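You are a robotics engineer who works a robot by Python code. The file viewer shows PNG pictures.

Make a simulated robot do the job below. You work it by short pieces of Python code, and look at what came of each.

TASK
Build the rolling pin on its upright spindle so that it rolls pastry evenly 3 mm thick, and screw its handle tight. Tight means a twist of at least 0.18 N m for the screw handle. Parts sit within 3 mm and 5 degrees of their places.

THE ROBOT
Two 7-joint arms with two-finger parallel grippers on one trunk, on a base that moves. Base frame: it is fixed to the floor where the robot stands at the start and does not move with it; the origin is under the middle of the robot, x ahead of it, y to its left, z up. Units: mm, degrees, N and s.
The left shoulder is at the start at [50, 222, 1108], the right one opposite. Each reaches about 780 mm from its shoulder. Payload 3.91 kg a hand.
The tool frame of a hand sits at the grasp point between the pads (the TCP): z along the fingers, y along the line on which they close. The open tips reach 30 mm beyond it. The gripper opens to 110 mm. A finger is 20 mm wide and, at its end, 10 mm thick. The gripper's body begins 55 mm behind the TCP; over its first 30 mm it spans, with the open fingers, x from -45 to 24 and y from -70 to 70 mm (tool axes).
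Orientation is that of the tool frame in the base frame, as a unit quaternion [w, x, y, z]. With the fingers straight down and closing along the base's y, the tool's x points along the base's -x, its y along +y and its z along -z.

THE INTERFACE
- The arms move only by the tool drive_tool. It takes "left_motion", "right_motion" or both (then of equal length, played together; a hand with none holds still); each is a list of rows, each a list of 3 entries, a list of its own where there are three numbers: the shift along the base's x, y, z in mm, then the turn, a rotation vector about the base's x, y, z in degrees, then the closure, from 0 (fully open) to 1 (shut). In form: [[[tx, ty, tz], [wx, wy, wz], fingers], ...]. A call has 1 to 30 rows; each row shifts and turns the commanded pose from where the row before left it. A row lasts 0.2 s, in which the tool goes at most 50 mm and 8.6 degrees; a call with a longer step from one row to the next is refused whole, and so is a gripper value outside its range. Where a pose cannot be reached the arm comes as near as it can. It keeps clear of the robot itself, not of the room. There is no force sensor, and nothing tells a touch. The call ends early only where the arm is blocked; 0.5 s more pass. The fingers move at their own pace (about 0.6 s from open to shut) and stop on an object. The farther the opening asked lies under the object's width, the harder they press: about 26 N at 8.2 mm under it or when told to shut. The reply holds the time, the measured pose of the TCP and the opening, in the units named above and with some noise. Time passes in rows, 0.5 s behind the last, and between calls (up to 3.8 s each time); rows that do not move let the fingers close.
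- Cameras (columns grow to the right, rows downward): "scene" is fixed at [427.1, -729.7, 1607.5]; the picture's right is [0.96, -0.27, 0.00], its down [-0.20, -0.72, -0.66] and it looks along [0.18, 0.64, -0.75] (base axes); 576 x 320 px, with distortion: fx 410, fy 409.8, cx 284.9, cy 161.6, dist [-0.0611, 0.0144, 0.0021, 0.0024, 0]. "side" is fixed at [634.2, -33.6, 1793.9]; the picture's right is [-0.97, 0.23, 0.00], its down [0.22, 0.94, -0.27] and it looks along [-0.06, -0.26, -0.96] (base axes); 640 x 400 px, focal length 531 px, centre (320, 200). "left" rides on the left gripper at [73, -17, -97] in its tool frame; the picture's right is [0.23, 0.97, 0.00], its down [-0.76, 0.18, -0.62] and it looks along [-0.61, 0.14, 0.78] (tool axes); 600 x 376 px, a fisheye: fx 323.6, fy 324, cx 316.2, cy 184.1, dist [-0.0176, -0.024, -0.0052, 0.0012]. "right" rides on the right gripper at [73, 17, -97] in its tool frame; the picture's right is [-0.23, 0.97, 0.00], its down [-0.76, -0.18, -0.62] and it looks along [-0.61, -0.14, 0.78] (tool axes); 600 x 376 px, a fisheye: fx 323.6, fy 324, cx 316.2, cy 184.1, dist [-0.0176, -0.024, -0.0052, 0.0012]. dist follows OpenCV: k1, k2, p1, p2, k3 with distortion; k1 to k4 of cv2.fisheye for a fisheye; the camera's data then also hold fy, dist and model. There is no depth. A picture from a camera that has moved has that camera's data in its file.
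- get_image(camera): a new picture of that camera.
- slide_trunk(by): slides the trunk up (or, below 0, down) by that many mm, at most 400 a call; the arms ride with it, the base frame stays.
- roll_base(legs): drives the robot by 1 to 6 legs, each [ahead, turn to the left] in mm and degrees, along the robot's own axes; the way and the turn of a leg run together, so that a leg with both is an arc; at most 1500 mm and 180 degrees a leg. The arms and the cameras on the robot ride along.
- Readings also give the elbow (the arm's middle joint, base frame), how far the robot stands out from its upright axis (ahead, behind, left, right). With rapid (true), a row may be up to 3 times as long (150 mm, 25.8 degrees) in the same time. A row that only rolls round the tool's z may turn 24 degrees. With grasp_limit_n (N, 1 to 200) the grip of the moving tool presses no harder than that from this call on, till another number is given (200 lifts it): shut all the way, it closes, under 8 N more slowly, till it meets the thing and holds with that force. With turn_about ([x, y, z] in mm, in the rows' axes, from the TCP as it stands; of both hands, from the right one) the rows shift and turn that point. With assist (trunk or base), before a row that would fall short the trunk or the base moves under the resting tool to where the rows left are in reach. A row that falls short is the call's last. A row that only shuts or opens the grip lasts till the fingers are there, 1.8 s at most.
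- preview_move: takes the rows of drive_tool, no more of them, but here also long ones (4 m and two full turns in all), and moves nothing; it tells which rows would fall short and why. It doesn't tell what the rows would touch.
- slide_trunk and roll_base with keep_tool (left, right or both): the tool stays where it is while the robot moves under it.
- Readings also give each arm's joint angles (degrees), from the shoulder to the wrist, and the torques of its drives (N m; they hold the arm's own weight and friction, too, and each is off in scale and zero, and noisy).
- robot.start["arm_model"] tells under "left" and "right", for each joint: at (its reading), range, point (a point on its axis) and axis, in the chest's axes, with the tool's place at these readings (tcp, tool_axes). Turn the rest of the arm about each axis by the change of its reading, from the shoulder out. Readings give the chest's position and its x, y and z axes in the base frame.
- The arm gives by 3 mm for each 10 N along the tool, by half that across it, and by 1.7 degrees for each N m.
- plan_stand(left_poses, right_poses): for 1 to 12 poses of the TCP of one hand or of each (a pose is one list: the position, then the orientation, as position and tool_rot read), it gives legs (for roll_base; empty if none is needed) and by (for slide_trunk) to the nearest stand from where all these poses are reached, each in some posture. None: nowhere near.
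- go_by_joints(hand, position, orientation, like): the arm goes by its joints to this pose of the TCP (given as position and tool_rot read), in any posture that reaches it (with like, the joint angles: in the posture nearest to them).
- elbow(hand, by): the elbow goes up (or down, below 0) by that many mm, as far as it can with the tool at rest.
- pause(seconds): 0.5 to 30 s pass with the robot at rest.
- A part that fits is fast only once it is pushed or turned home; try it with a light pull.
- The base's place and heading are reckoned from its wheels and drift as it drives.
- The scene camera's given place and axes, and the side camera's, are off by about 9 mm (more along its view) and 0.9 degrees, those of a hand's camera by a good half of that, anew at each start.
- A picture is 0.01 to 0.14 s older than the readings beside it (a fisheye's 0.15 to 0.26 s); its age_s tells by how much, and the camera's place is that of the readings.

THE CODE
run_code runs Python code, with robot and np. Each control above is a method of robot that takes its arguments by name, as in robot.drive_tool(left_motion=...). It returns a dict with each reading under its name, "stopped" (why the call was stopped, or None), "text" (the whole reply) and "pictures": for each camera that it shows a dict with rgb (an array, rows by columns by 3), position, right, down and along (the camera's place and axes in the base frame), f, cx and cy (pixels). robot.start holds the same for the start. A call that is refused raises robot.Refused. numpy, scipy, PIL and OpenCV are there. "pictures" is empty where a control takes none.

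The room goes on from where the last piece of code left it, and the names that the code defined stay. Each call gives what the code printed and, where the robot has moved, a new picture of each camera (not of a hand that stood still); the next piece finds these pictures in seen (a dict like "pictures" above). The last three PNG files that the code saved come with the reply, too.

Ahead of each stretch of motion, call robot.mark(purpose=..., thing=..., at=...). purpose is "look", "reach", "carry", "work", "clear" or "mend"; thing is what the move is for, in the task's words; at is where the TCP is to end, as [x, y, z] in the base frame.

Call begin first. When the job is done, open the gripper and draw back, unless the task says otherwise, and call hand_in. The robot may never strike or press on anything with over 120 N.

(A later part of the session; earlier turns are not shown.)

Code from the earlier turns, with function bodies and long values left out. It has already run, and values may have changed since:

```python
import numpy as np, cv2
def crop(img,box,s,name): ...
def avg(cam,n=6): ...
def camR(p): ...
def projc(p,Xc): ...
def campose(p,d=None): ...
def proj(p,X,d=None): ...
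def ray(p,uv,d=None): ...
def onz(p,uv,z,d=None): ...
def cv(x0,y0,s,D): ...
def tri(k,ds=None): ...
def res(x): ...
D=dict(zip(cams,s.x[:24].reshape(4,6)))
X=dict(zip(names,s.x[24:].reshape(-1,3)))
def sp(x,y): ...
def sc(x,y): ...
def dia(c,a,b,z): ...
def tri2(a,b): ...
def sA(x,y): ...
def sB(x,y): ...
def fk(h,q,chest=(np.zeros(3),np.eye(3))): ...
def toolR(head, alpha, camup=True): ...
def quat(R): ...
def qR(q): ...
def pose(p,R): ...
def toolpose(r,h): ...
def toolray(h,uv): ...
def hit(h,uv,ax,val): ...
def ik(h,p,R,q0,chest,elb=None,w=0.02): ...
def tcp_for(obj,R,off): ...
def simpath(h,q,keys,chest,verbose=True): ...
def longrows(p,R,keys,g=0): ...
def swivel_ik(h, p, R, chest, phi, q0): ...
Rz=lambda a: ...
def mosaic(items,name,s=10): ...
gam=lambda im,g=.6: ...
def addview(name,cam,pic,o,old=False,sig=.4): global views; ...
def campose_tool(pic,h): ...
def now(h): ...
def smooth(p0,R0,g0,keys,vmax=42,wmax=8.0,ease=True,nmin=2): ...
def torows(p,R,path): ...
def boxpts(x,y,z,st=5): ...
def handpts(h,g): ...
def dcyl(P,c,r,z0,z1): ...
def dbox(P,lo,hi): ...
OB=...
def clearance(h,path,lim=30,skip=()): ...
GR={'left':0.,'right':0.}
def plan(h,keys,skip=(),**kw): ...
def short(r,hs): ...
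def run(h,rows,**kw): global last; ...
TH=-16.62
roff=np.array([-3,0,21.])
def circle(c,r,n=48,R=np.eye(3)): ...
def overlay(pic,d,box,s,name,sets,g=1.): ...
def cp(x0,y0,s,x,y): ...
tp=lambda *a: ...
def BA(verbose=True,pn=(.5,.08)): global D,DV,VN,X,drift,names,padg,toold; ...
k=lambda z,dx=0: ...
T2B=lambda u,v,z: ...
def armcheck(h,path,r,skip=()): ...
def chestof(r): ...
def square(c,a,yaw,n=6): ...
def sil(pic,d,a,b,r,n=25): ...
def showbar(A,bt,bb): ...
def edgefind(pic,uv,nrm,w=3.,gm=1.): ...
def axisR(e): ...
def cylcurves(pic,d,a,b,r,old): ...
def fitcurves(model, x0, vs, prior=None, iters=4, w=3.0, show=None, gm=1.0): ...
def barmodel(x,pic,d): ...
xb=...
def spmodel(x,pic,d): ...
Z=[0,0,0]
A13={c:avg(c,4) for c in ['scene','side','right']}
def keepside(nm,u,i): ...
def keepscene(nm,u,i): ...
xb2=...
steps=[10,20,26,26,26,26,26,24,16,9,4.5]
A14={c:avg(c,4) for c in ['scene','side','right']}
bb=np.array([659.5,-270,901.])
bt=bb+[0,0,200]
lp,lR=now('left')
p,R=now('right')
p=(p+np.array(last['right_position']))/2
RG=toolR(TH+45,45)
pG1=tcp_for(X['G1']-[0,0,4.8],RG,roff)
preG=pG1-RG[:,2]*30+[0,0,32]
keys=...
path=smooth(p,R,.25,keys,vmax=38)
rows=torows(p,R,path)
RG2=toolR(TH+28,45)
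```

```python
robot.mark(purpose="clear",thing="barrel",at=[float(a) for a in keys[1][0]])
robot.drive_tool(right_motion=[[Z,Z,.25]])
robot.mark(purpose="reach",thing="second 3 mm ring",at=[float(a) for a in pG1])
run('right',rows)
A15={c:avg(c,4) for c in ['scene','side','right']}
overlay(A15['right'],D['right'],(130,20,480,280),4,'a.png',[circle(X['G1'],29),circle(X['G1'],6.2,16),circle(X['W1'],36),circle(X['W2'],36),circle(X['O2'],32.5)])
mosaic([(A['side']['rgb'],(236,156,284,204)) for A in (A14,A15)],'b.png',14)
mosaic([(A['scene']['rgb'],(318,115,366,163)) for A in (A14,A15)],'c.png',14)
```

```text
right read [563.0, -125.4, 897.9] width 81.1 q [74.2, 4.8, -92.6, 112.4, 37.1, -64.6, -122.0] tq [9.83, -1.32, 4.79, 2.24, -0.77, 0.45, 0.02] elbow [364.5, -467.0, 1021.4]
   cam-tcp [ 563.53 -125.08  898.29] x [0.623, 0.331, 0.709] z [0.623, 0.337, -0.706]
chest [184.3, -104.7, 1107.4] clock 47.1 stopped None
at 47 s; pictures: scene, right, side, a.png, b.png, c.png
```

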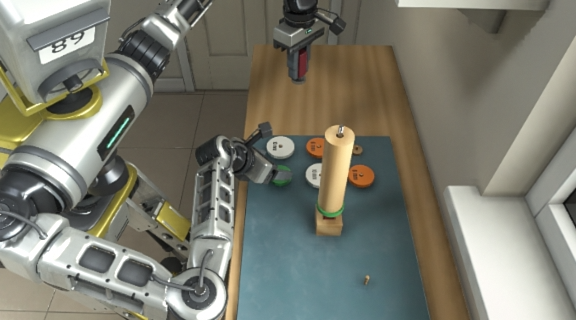

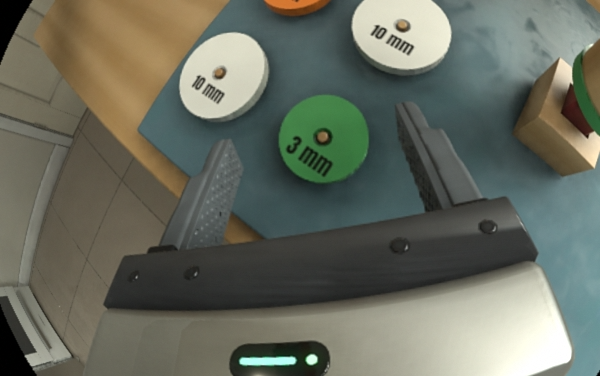

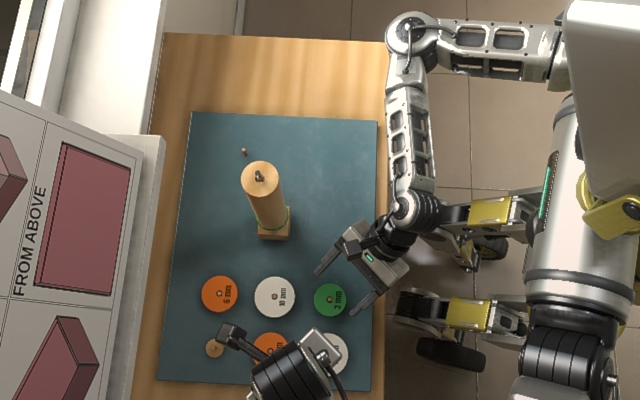

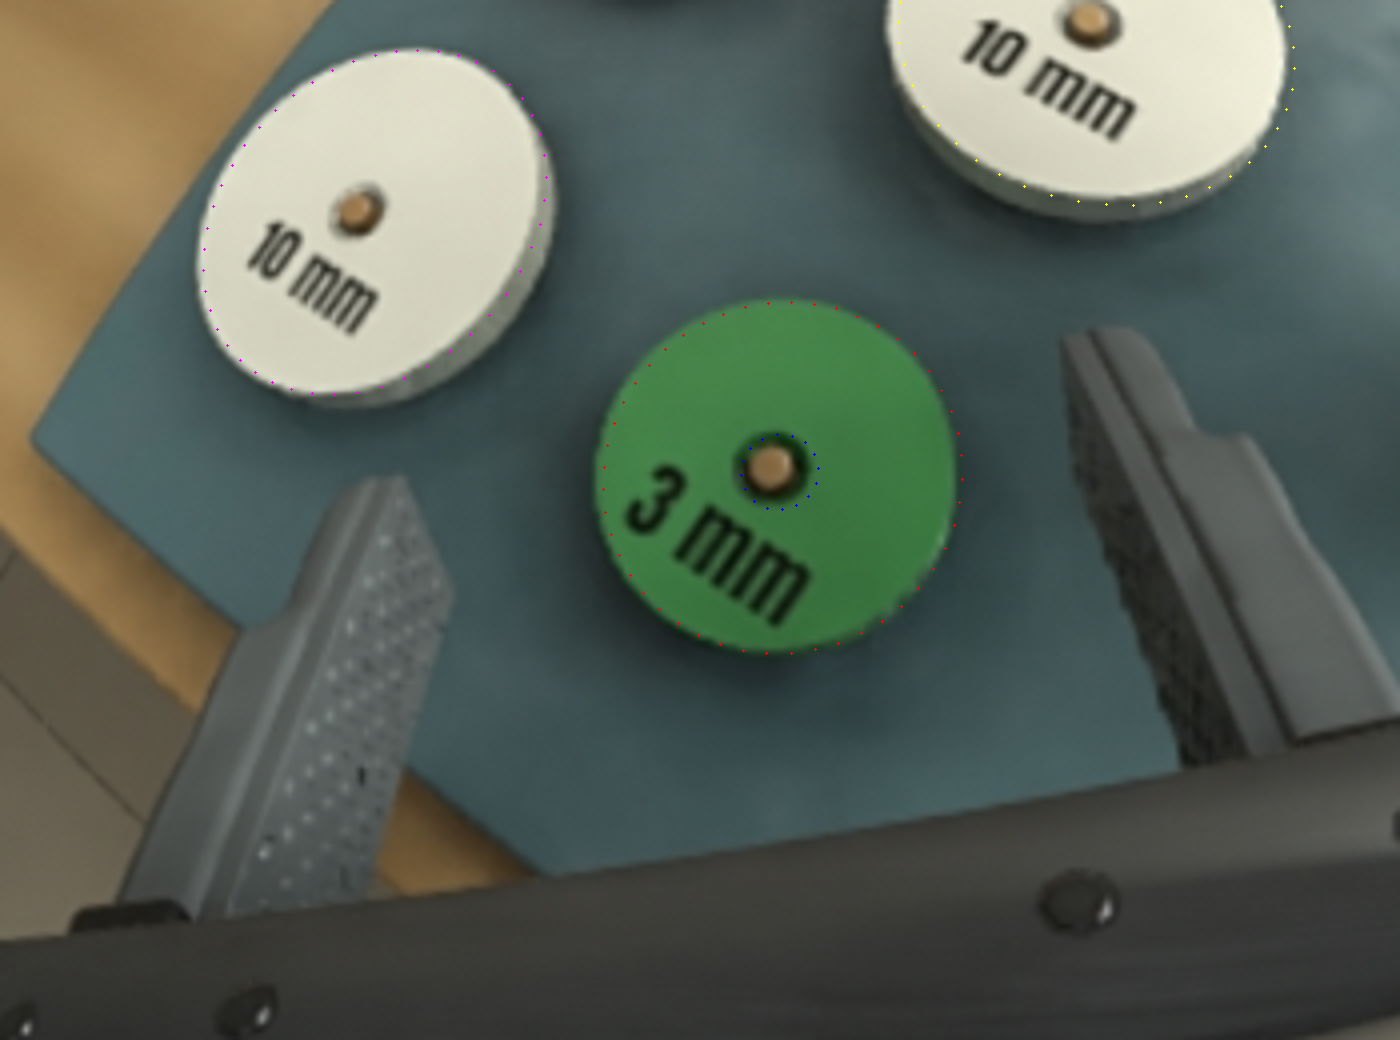

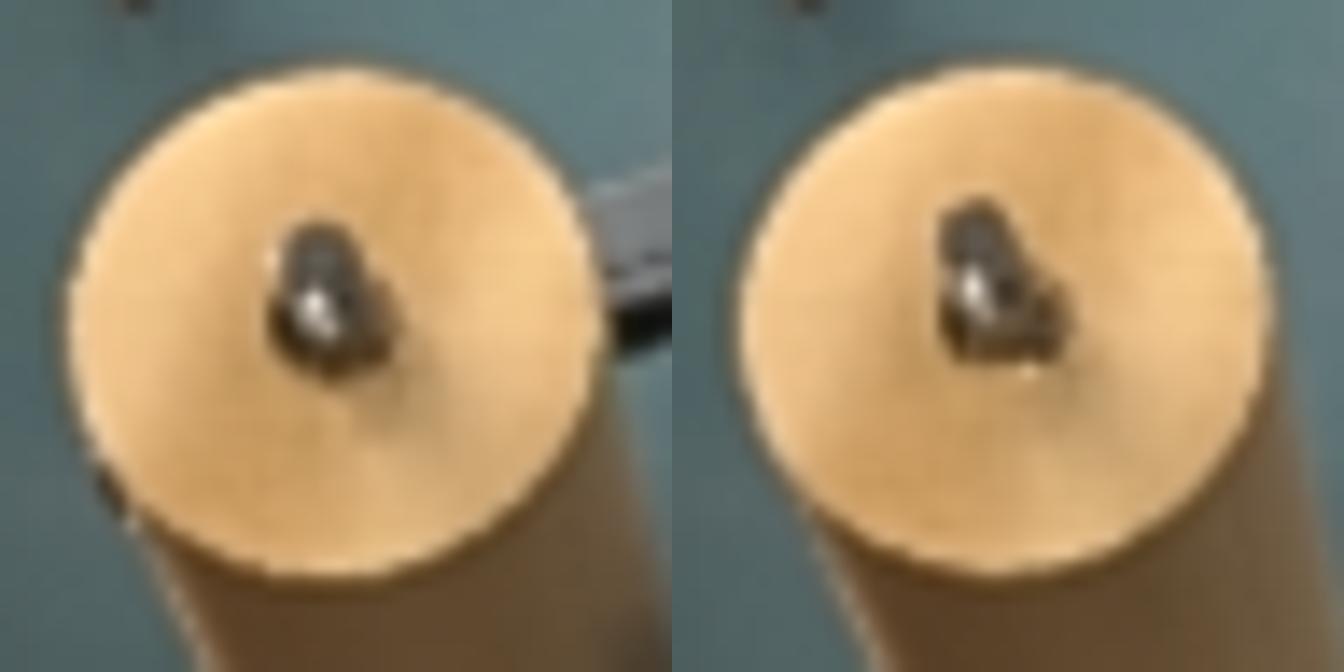

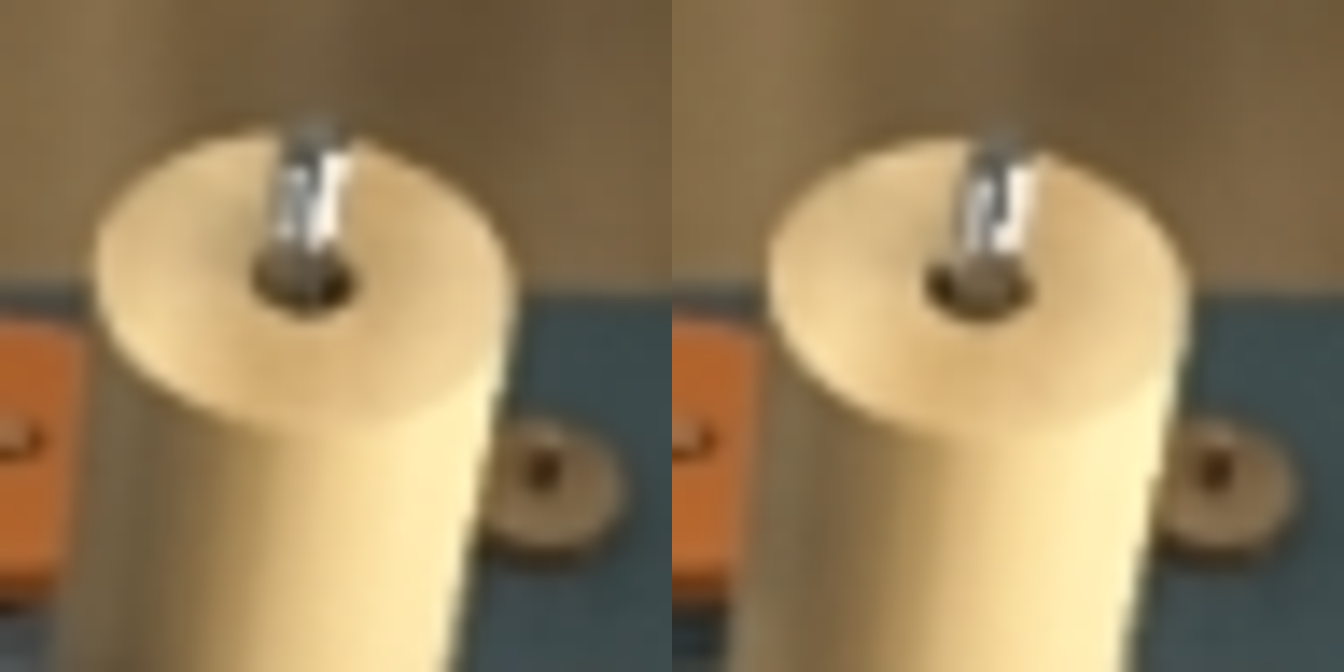

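```python
g1=onz(A15['right'],cp(130,20,4,771.5,469),X['G1'][2],D['right']);print(g1,X['G1'])
p,R=now('right');pG1=tcp_for(g1-[0,0,4.6],RG,roff)
path=smooth(p,R,.27,[(pG1+[0,0,22]-RG[:,2]*4,RG,.3),(pG1,RG,.33)],vmax=22)
run('right',torows(p,R,path)+[[Z,Z,1.]],grasp_limit_n=20);print(pG1)
A16={c:avg(c,3) for c in ['right']}
overlay(A16['right'],D['right'],(190,50,450,280),5,'a.png',[circle(g1,29),circle(g1,6.2,16)],g=.8)
```

```text
[ 592.57 -108.76  830.84] [ 592.49 -110.17  830.84]
right read [581.2, -115.7, 842.4] width 57.3 q [67.8, 2.3, -96.9, 103.6, 30.7, -58.7, -123.6] tq [10.01, -2.61, 4.69, 3.12, -0.71, 0.36, -0.01] elbow [364.0, -446.4, 997.6]
   cam-tcp [ 580.28 -115.87  842.36] x [0.624, 0.336, 0.706] z [0.621, 0.335, -0.708]
chest [186.2, -103.8, 1109.0] clock 49.5 stopped None
[ 581.38 -114.81  843.21]
at 50 s; pictures: scene, right, side, a.png
```

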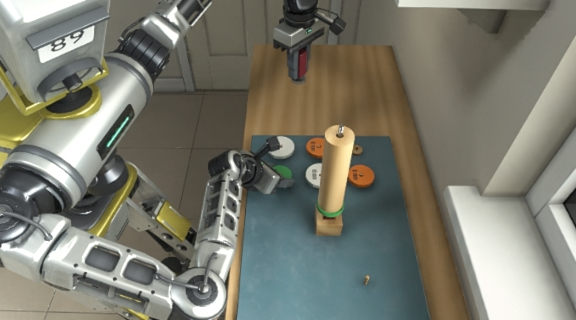

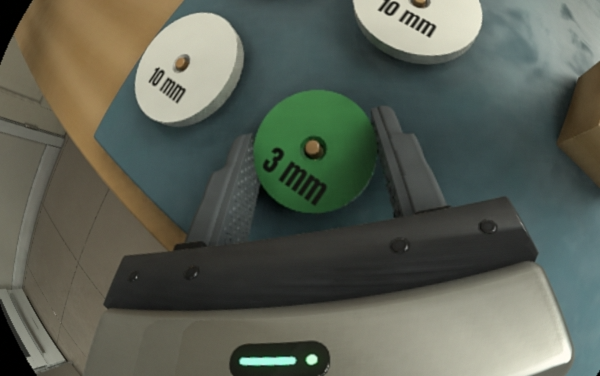

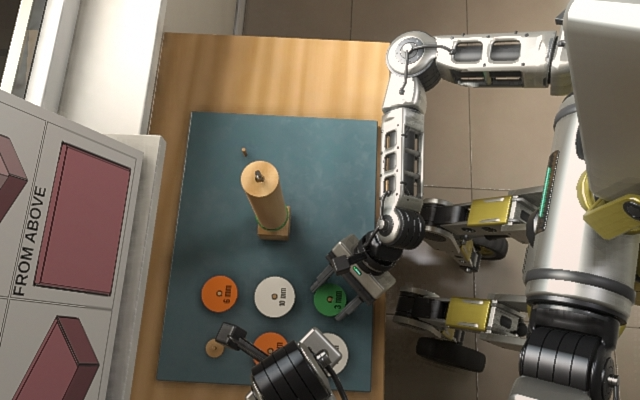

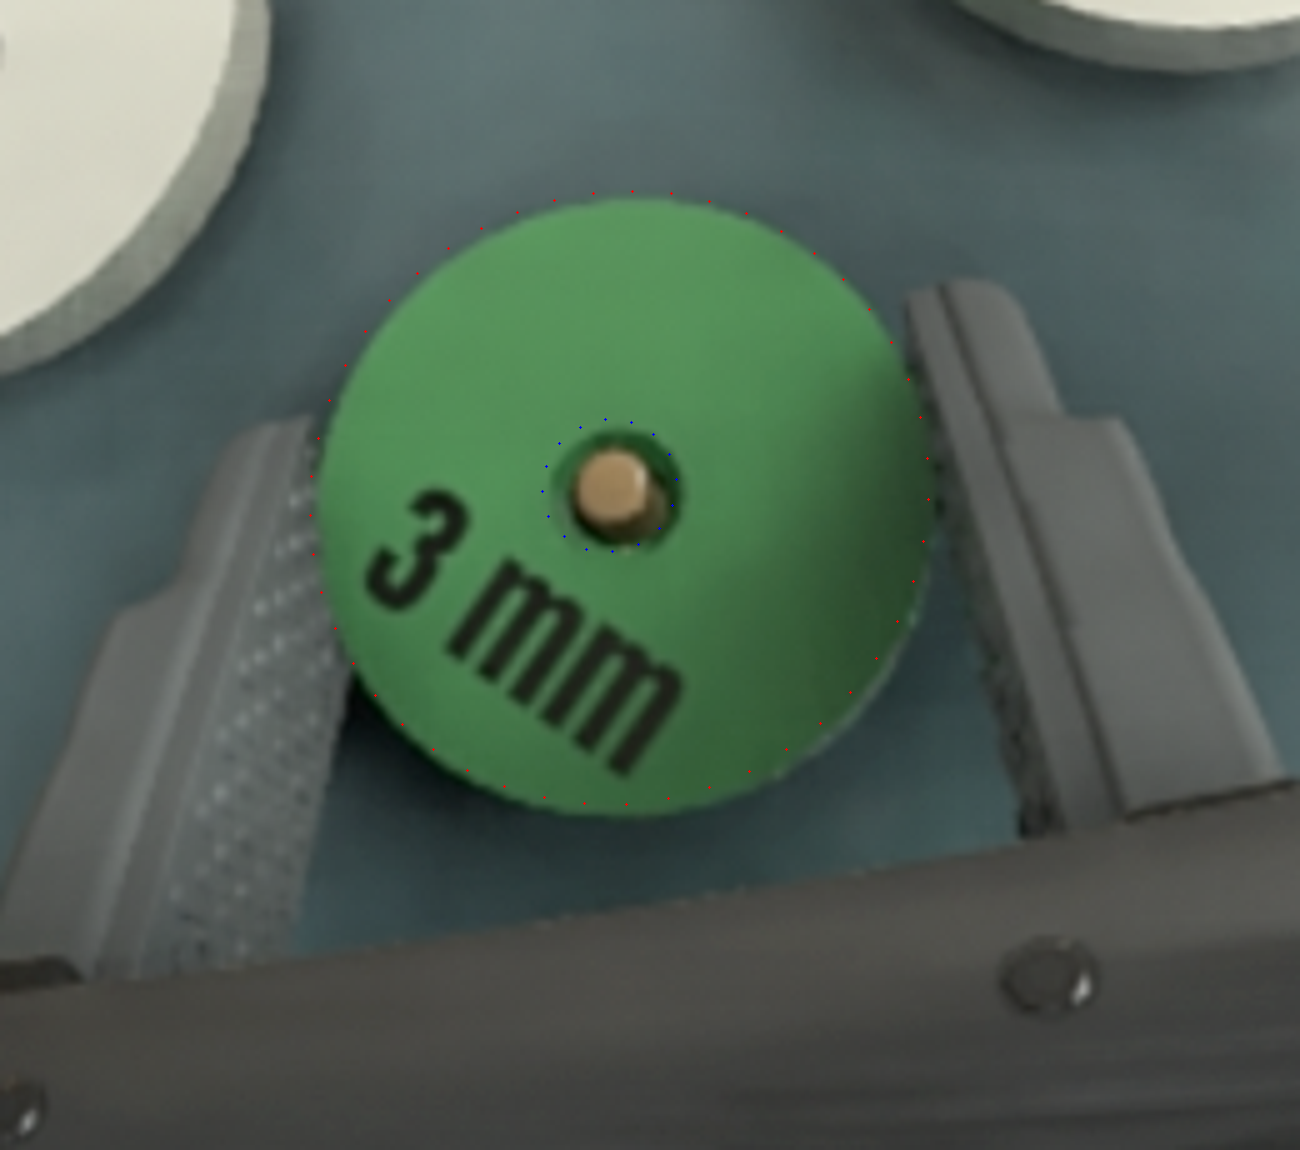

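```python
from scipy.spatial import cKDTree
def handobst(h):
    hp,hR=now(h);P=np.vstack(list(handpts(h,{'left':.77,'right':GR['right']}[h]).values()))@hR.T+hp;t=cKDTree(P);return lambda Q:t.query(Q)[0]
OB['lefthand']=handobst('left');del OB['G1']
p,R=now('right');rt2=onz(A16['right'],cp(190,50,5,617.5,494),X['G1'][2],D['right']);ringT2=R.T@(rt2-p);print(rt2,ringT2)
RG2=Rz(-17)@R
tipn=np.array([659.2,-270.1,1125.])
goal=tcp_for(tipn+[0,0,17],RG2,ringT2)
keys=[(p+[0,0,14],R,1),(p+[0,0,45],R,1),(np.array([572,-195,1030.]),Rz(-8)@R,1),(goal+[-42,22,-4],Rz(-15)@R,1),(goal,RG2,1)]
path=smooth(p,R,1,keys,vmax=40);pc=[(a,b,.48) for a,b,c in path]
print(len(path),clearance('right',pc,lim=60),armcheck('right',pc,last))
print([tuple(round(float(OB[k](np.r_[circle(a+b@ringT2,29),circle(a+b@ringT2-[0,0,10],29),circle(a+b@ringT2-[0,0,10],15)]).min())) for k in('barrel','spindle','lefthand')) for a,b,c in path])
rows=torows(p,R,path);print(robot.preview_move(right_motion=rows)['text'])
```

```text
[ 592.04 -109.78  830.84] [ 1.24  0.22 17.51]
12 {'mat': (21.3, 'f1', 0), 'W1': (32.2, 'f1', 0), 'W2': (27.3, 'f2', 0), 'barrel': (14.9, 'f1', 8), 'spindle': (15.9, 'f1', 9)} ({}, array([  99.,   12.,  -66.,   93.,   71.,  -81., -140.]), array([ 353., -502., 1162.]))
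[(129, 144, 210), (119, 140, 178), (107, 130, 152), (89, 112, 140), (71, 93, 141), (55, 78, 150), (43, 65, 149), (30, 52, 144), (15, 35, 149), (29, 7, 162), (31, 6, 163), (31, 12, 164)]
every row is in reach
at 50 s; pictures: scene, side
```

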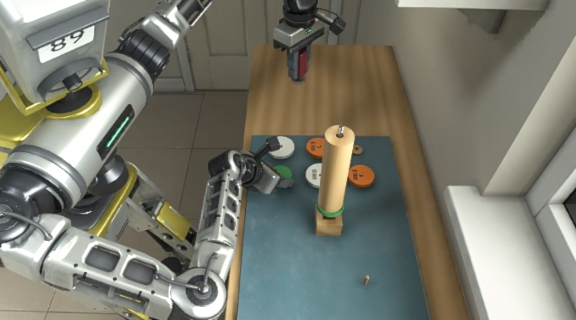

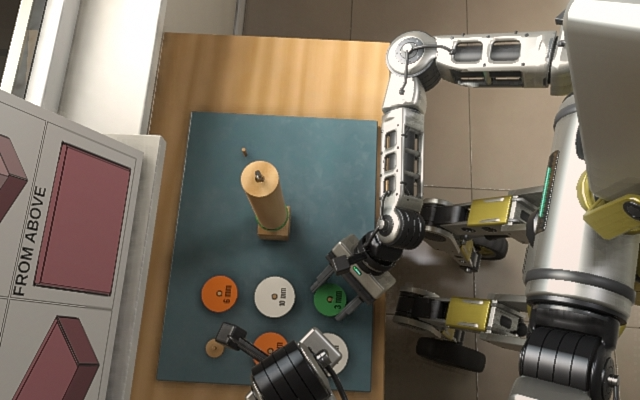

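```python
keys=[(p+[0,0,14],R,1),(p+[0,0,45],R,1),(np.array([566,-185,1040.]),Rz(-8)@R,1),(goal+[-55,30,6],Rz(-15)@R,1),(goal,RG2,1)]
path=smooth(p,R,1,keys,vmax=40);pc=[(a,b,.48) for a,b,c in path]
print(len(path),clearance('right',pc,lim=60))
print([tuple(round(float(OB[k](np.r_[circle(a+b@ringT2,29),circle(a+b@ringT2-[0,0,10],29),circle(a+b@ringT2-[0,0,10],15)]).min())) for k in('barrel','spindle')) for a,b,c in path])
rows=torows(p,R,path)
robot.mark(purpose="carry",thing="second 3 mm ring",at=[float(a) for a in goal-[0,0,31]])
run('right',rows);print(goal)
A17={c:avg(c,4) for c in ['scene','side','right']}
p,R=now('right');rw=p+R@ringT2;print(rw)
overlay(A17['right'],D['right'],(275,110,355,190),13,'a.png',[circle(rw,29),circle(rw,6.2,24),circle(tipn,3.3,16),circle(tipn,4,16)],g=.7)
overlay(A17['side'],D['side'],(225,140,290,205),15,'b.png',[toold(circle(rw,29)),toold(circle(rw,6.2,16)),toold(circle(tipn,3.3,16))],g=.8)
overlay(A17['scene'],D['scene'],(310,95,375,160),15,'c.png',[toold(circle(rw,29)),toold(circle(rw,6.2,16)),toold(circle(tipn,3.3,16)),toold(circle(rw-[0,0,10],29))],g=.8)
```

```text
13 {'mat': (20.6, 'f2', 0), 'W1': (31.9, 'f1', 0), 'W2': (26.9, 'f2', 0), 'barrel': (24.2, 'f1', 12), 'spindle': (18.3, 'f1', 11)}
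[(129, 144), (119, 140), (111, 134), (99, 121), (85, 107), (71, 93), (59, 81), (48, 70), (35, 58), (37, 39), (36, 12), (33, 8), (31, 12)]
right read [647.1, -272.4, 1152.0] width 57.3 q [98.9, 11.6, -65.7, 92.2, 70.8, -81.0, -140.6] tq [12.18, 0.76, 4.66, -0.38, -0.64, 0.71, 0.0] elbow [351.6, -502.0, 1162.5]
   cam-tcp [ 646.54 -274.13 1154.95] x [0.692, 0.142, 0.708] z [0.694, 0.138, -0.707]
chest [185.5, -103.7, 1108.9] clock 52.6 stopped None
[ 646.17 -272.48 1153.53]
[ 659.6  -271.76 1143.46]
at 53 s; pictures: scene, right, side, a.png, b.png, c.png
```

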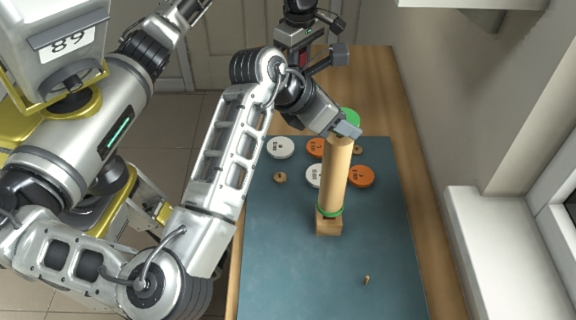

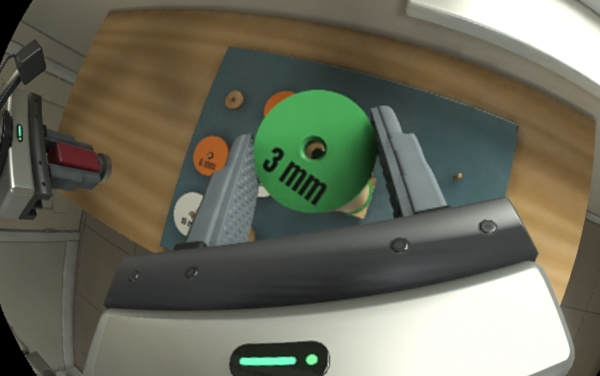

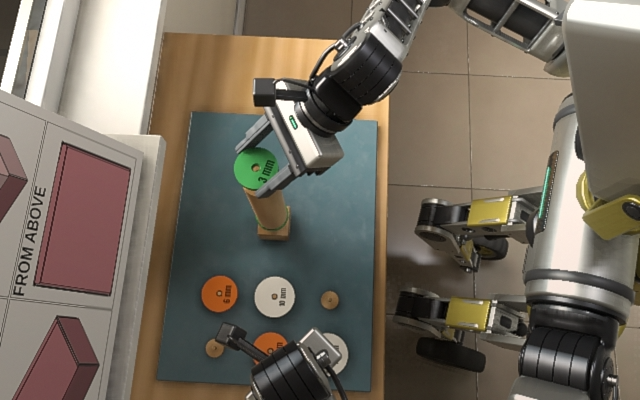

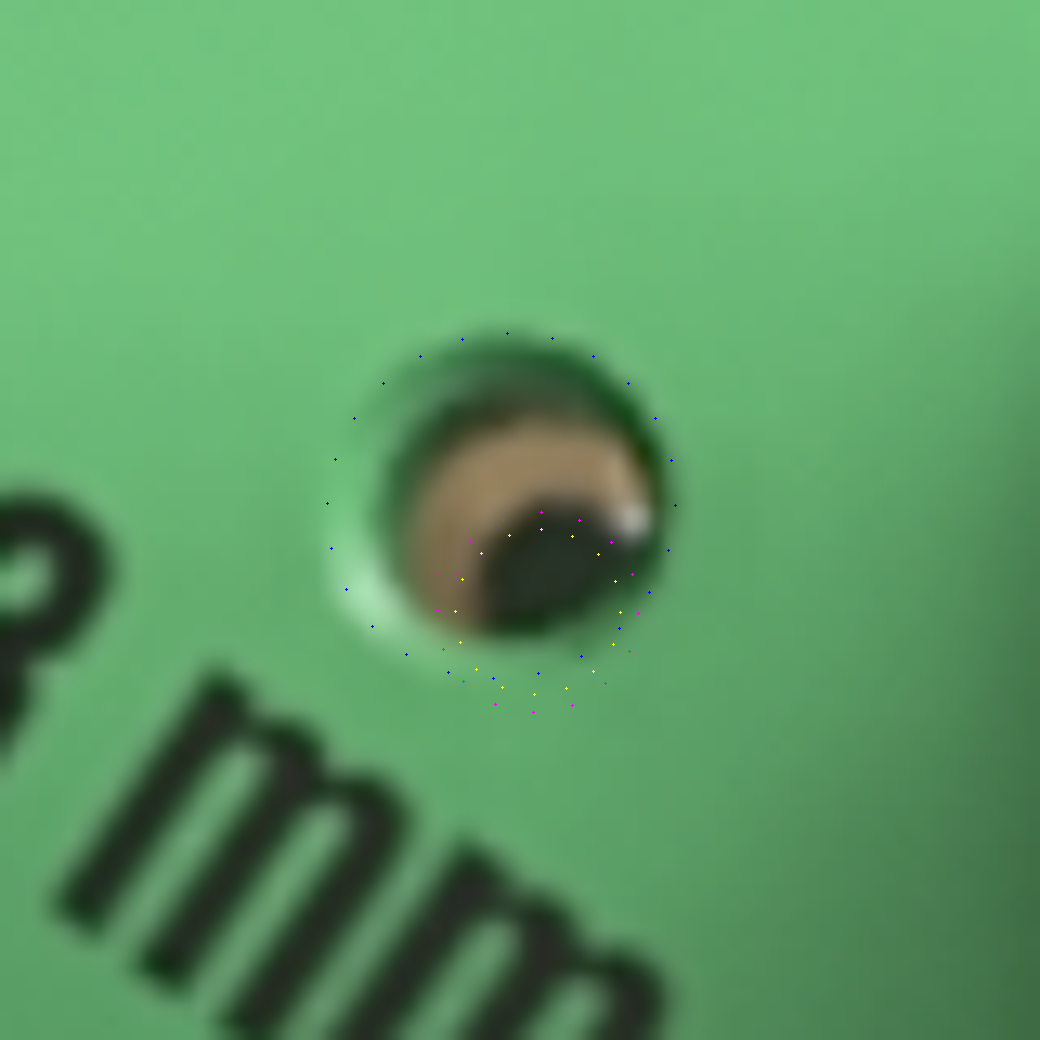

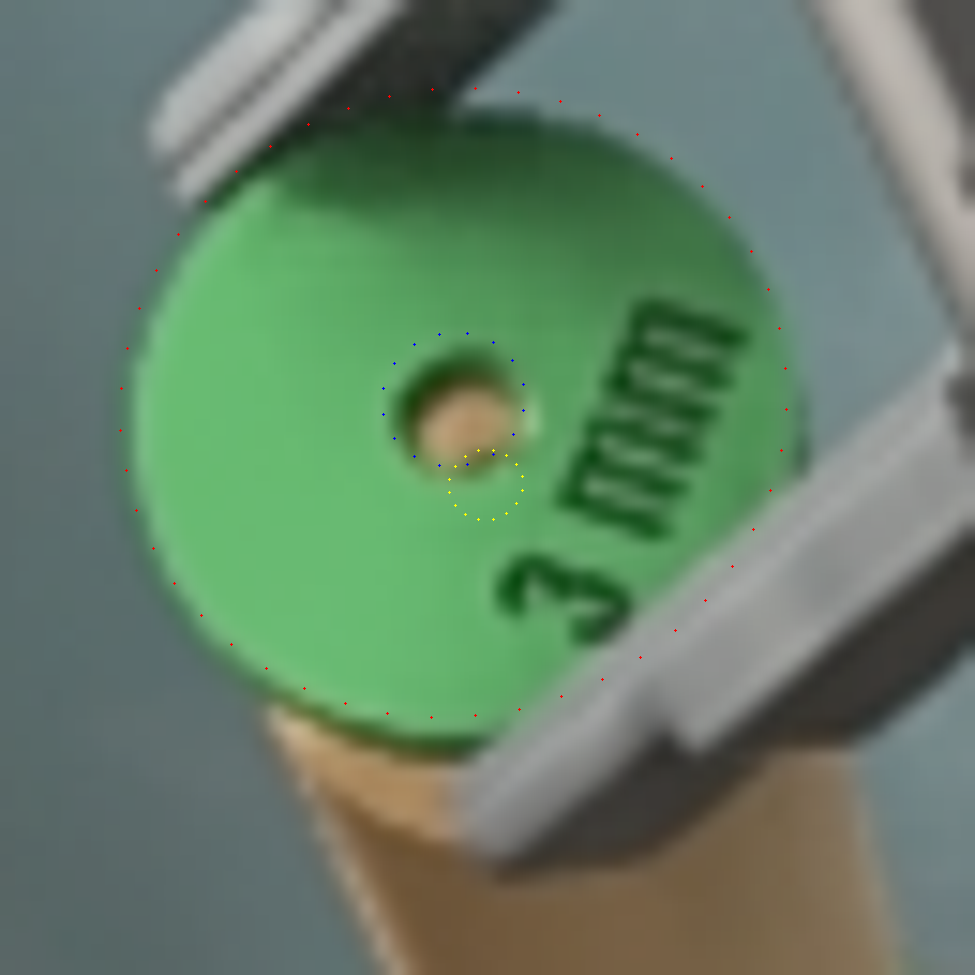

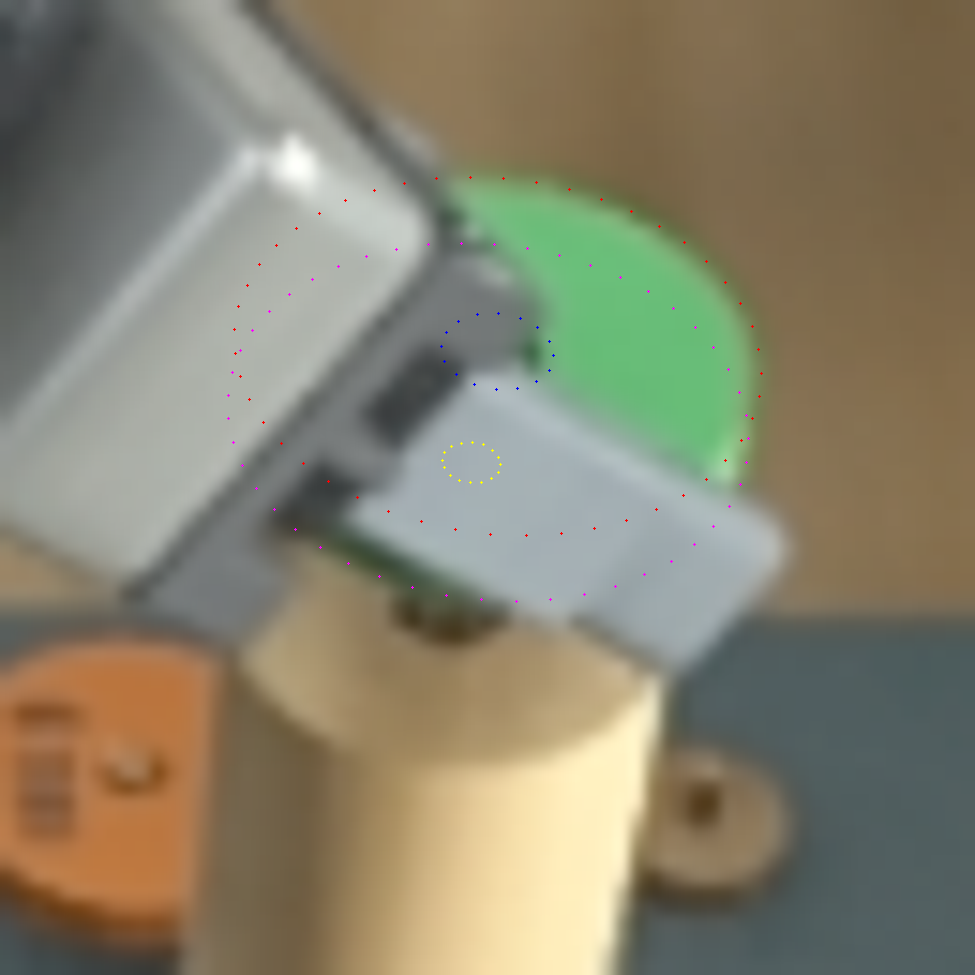

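```python
t=onz(A17['right'],cp(275,110,13,568,590),rw[2]-17,D['right']);corr=(t-rw)[:2];print(t,corr)
rs=onz(A17['side'],cp(225,140,15,468,416),1142,D['side']);print('side view: ring minus tip',rs-toold(tipn)[0])
corr=np.clip(corr,-1.5,1.5)
steps=[4,5,5,7,6,3.5]
rows=[[[float(corr[0]) if i==0 else 0,float(corr[1]) if i==0 else 0,-float(s)],Z,1.] for i,s in enumerate(steps)]
run('right',rows)
A18={c:avg(c,4) for c in ['scene','side','right']}
p,R=now('right');rw=p+R@ringT2;print(rw)
overlay(A18['right'],D['right'],(235,75,395,225),7,'a.png',[circle(rw,29),circle(rw,6.2,24)],g=.7)
rr=np.array([659.2,-270.1,1111.])
overlay(A18['side'],D['side'],(225,145,290,210),15,'b.png',[toold(circle(rr,29)),toold(circle(tipn,3.3,16))],g=.8)
overlay(A18['scene'],D['scene'],(310,100,375,165),15,'c.png',[toold(circle(rr,29)),toold(circle(tipn,3.3,16))],g=.8)
```

```text
[ 659.81 -271.51 1126.46] [0.21 0.25]
side view: ring minus tip [-0.45 -0.41 17.  ]
right read [646.9, -273.5, 1123.6] width 57.3 q [95.7, 12.7, -67.8, 95.5, 67.8, -79.0, -138.7] tq [12.66, -0.61, 4.54, -0.18, -0.63, 0.57, -0.02] elbow [350.3, -507.4, 1142.5]
   cam-tcp [ 645.37 -271.41 1124.86] x [0.694, 0.14, 0.706] z [0.693, 0.138, -0.708]
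chest [185.6, -103.7, 1108.9] clock 54.2 stopped None
[ 658.4  -269.03 1113.34]
at 54 s; pictures: scene, right, side, a.png, b.png, c.png
```

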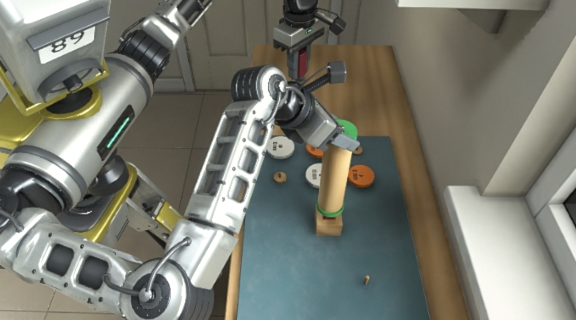

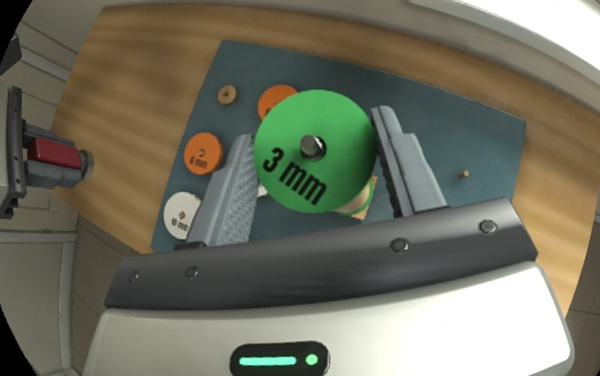

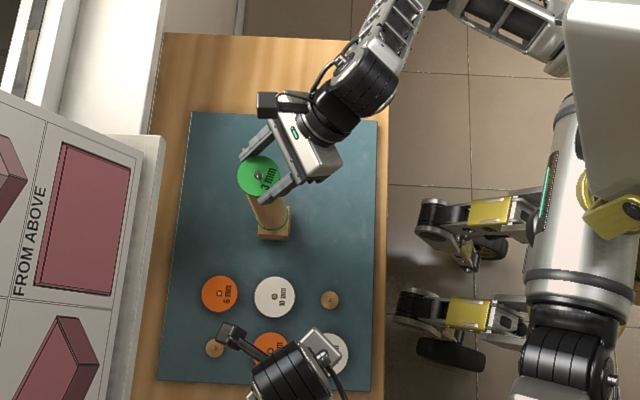

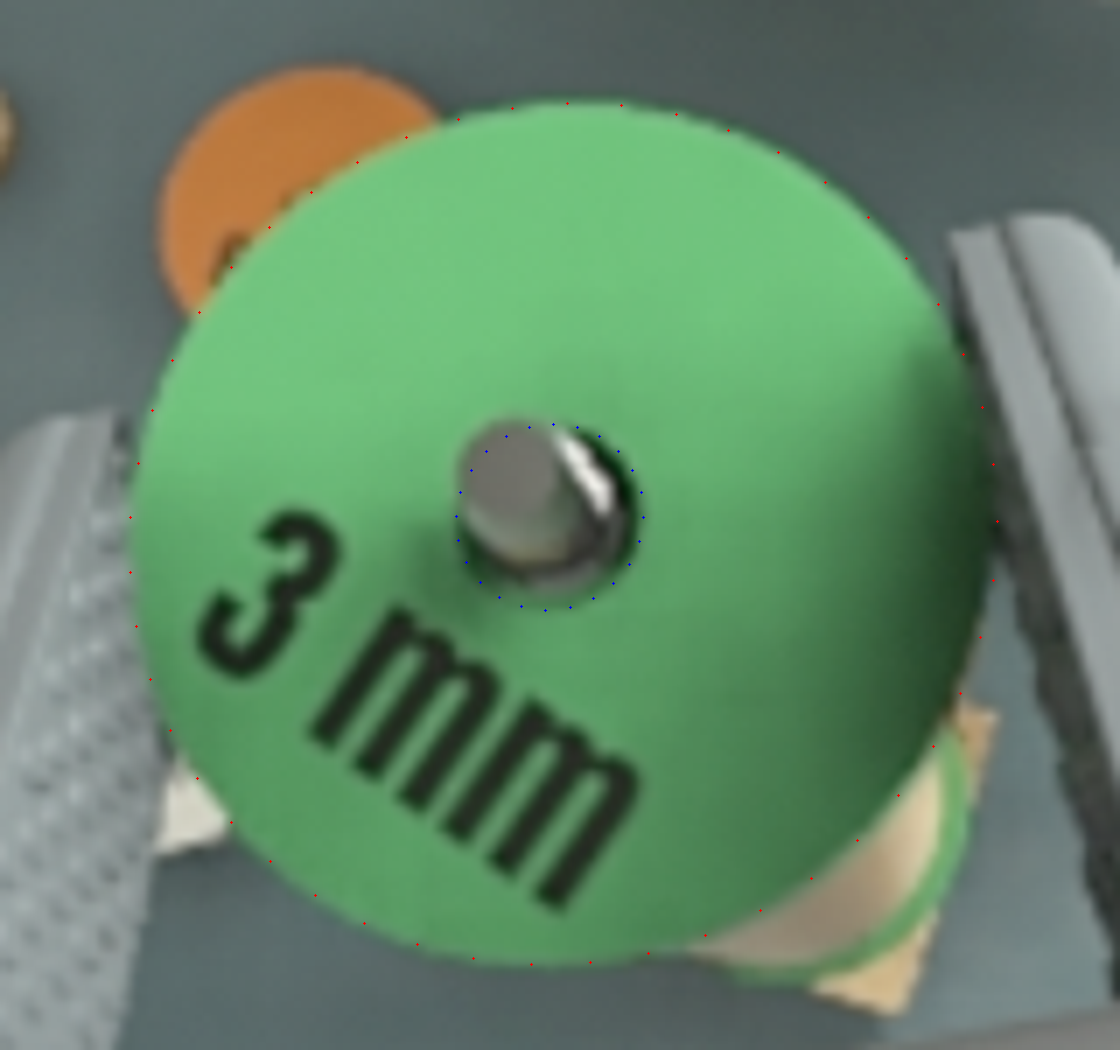

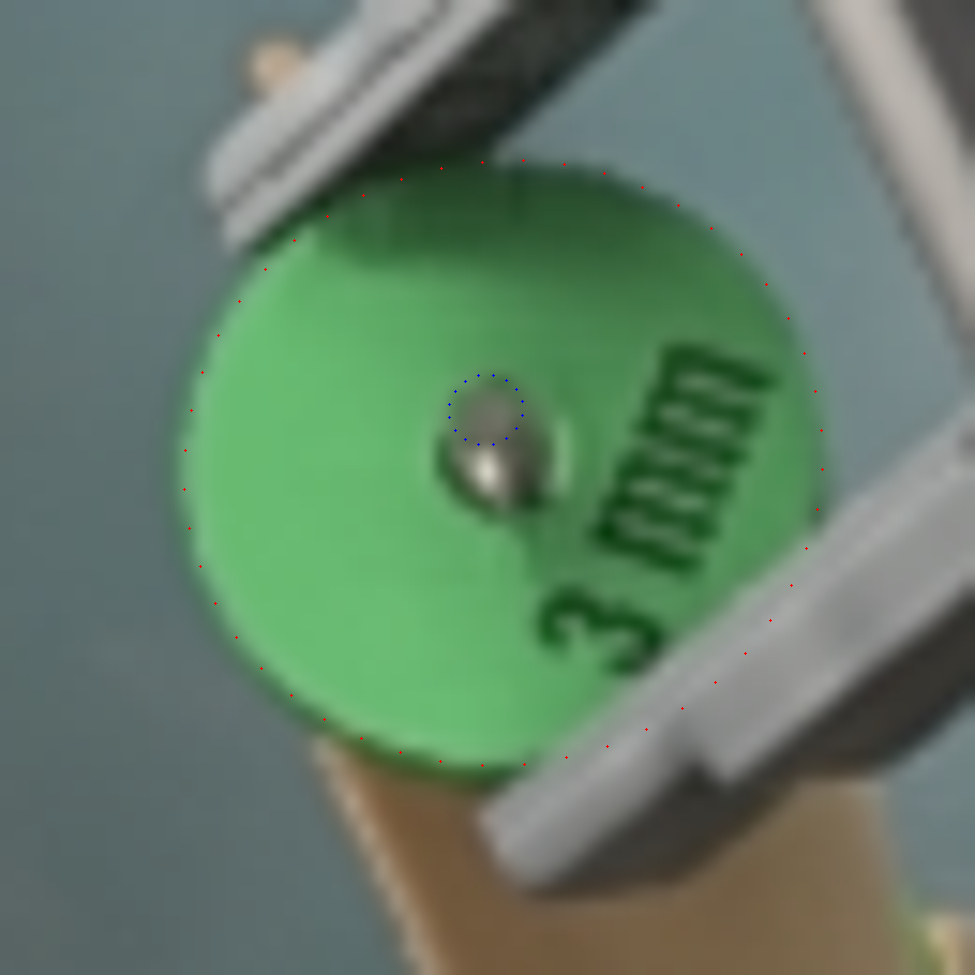

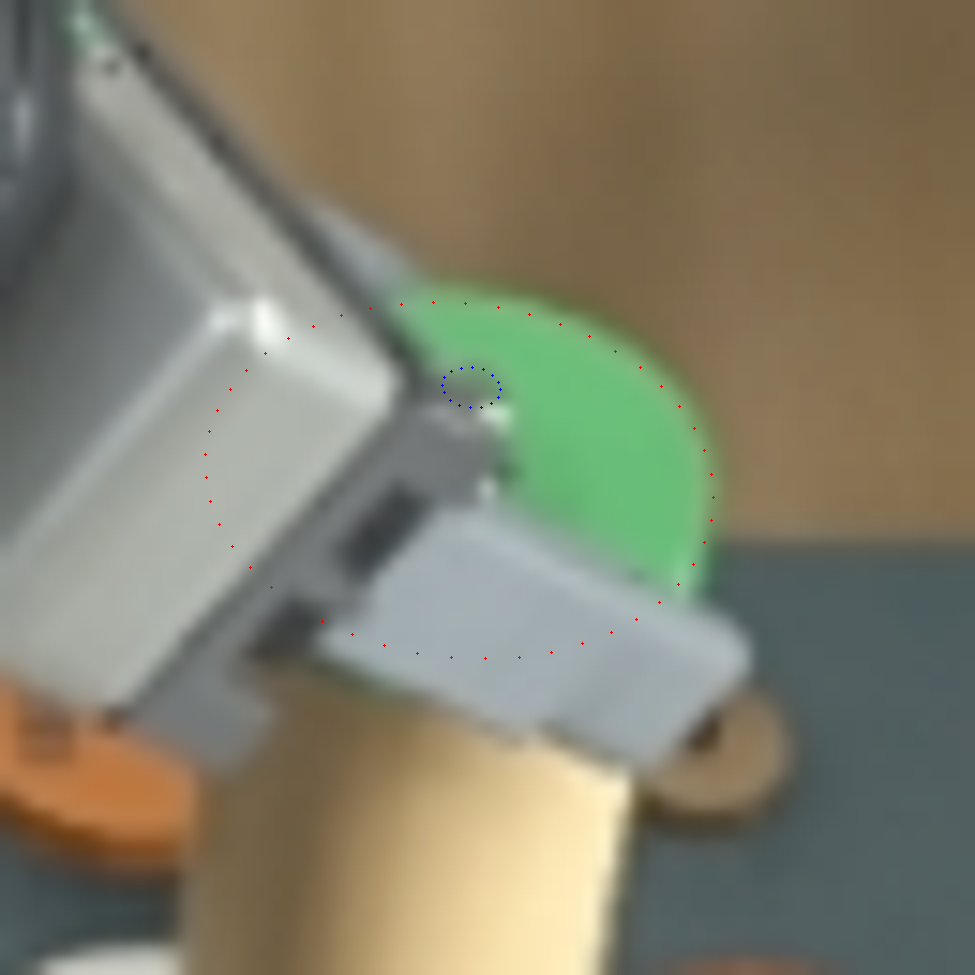

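```python
lp,lR=now('left');RS=toolR(TH-20,0);ptop=np.array([659.2,-270.1,1125+8+50.5])
print(robot.preview_move(left_motion=longrows(lp,lR,[(0,ptop,RS),(0,ptop-[0,0,20],RS),(0,ptop-[0,0,20],Rz(-90)@RS),(0,ptop-[0,0,20],Rz(-180)@RS)],1))['text'])
for dz in (0,60,110):
    c,Rc_=chestof(last);q=np.array(last['left_joint angles']);print(dz)
    simpath('left',q,[('up',lp+[0,0,dz],lR),('top',ptop,RS),('turned',ptop-[0,0,20],Rz(-179)@RS)],(c+[0,0,dz],Rc_))
RW=toolR(TH+22,88);pW=np.array([659.2,-270.1,1088.])-RW[:,2]*105
for dz in (0,60,110):
    c,Rc_=chestof(last);simpath('right',np.array(last['right_joint angles']),[('wait',pW,RW)],(c+[0,0,dz],Rc_))
print(last['trunk travel left (down, up)'])
```

```text
every row is in reach
0
up       err   0.0 q [ 141.   67. -120.  110.  -67.  100.   11.] elbow [ 549.  253. 1205.] wrist [ 665.   -4. 1265.]
top      err   0.0 q [ 131.   11. -113.   57.  -49.  102.   35.] elbow [ 555.  -11. 1299.] wrist [ 659. -270. 1373.]
turned   err   0.0 q [ 119.   15.  -91.   61.  -67.  109. -137.] elbow [ 589.   -9. 1252.] wrist [ 659. -270. 1353.]
60
up       err   0.0 q [ 141.   67. -120.  110.  -67.  100.   11.] elbow [ 549.  253. 1265.] wrist [ 665.   -4. 1325.]
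top      err   0.0 q [ 128.   15. -114.   68.  -52.   94.   39.] elbow [ 573.    4. 1343.] wrist [ 659. -270. 1373.]
turned   err   0.0 q [ 114.   19.  -93.   71.  -70.  102. -133.] elbow [ 606.    6. 1287.] wrist [ 659. -270. 1353.]
110
up       err   0.0 q [ 141.   67. -120.  110.  -67.  100.   11.] elbow [ 549.  253. 1315.] wrist [ 665.   -4. 1375.]
top      err   0.0 q [ 125.   18. -115.   75.  -55.   87.   42.] elbow [ 586.    9. 1376.] wrist [ 659. -270. 1373.]
turned   err   0.0 q [ 111.   21.  -96.   77.  -72.   96. -131.] elbow [ 615.   13. 1318.] wrist [ 659. -270. 1353.]
wait     err   0.0 q [  69.   30.  -74.  138.   -1.  -71. -109.] elbow [ 275. -559. 1017.] wrist [ 366. -298. 1098.]
wait     err   0.0 q [  59.   32.  -79.  136.  -14.  -66. -107.] elbow [ 250. -555. 1035.] wrist [ 366. -298. 1098.]
wait     err   0.0 q [  51.   33.  -82.  132.  -25.  -60. -103.] elbow [ 228. -548. 1057.] wrist [ 366. -298. 1098.]
[-350.0, 132.0]
at 54 s; pictures: scene, side
```

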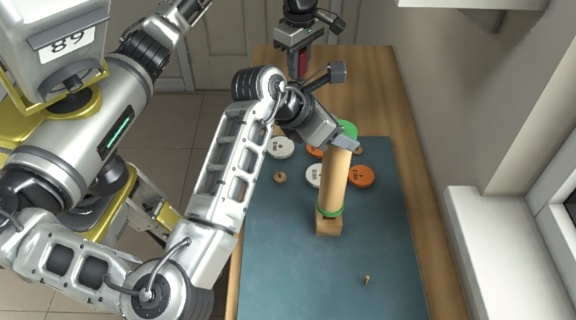

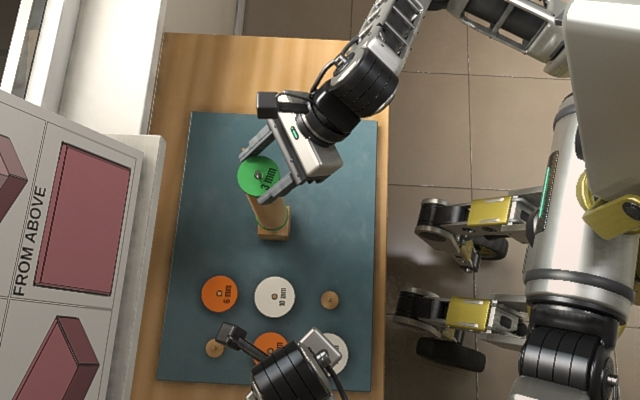

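```python
OB['ring2']=lambda P:dcyl(P,X['col'],29,1101,1111.5)
p,R=now('right');p=(p+np.array(last['right_position']))/2-[0,0,1]
RW=toolR(TH+26,86);hw=np.array([np.cos(np.radians(TH+27)),np.sin(np.radians(TH+27)),0]);pW=np.array([659.2,-270.1,1113.])-hw*108
path=smooth(p,R,.28,[(p-hw*25+[0,0,3],toolR(TH+28,49),.28),(pW,RW,.28)],vmax=35)
print(len(path),clearance('right',path,lim=40),armcheck('right',path,last))
rows=torows(p,R,path);print(robot.preview_move(right_motion=rows)['text'])
robot.drive_tool(right_motion=[[[0,0,-1.],Z,1.]])
robot.mark(purpose="clear",thing="second 3 mm ring",at=[float(a) for a in pW])
run('right',[[Z,Z,.28]]+rows)
A19={c:avg(c,4) for c in ['scene','side','right','left']}
overlay(A19['right'],D['right'],(210,0,410,150),6,'a.png',[circle(rr,29),circle(tipn,3.3,16),circle(rr-[0,0,10],29)],g=.8)
overlay(A19['side'],D['side'],(225,145,290,210),15,'b.png',[toold(circle(rr,29)),toold(circle(tipn,3.3,16))],g=.8)
overlay(A19['scene'],D['scene'],(310,100,375,165),15,'c.png',[toold(circle(rr,29)),toold(circle(tipn,3.3,16))],g=.8)
```

```text
7 {'spindle': (34.5, 'f1', 0), 'barrel': (13.4, 'f1', 0), 'ring2': (10.1, 'f1', 0)} ({}, array([  71.,   34.,  -68.,  138.,   12.,  -66., -113.]), array([ 262., -573., 1032.]))
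every row is in reach
right read [553.4, -289.1, 1111.5] width 79.1 q [73.1, 34.0, -70.1, 138.0, 10.7, -65.1, -111.1] tq [9.58, -0.03, 4.1, 0.96, -0.93, 0.43, -0.04] elbow [260.7, -574.5, 1035.2]
   cam-tcp [ 552.98 -290.62 1110.15] x [0.066, 0.013, 0.998] z [0.985, 0.161, -0.067]
chest [185.5, -103.7, 1108.9] clock 56.9 stopped None
at 57 s; pictures: scene, right, side, a.png, b.png, c.png
```

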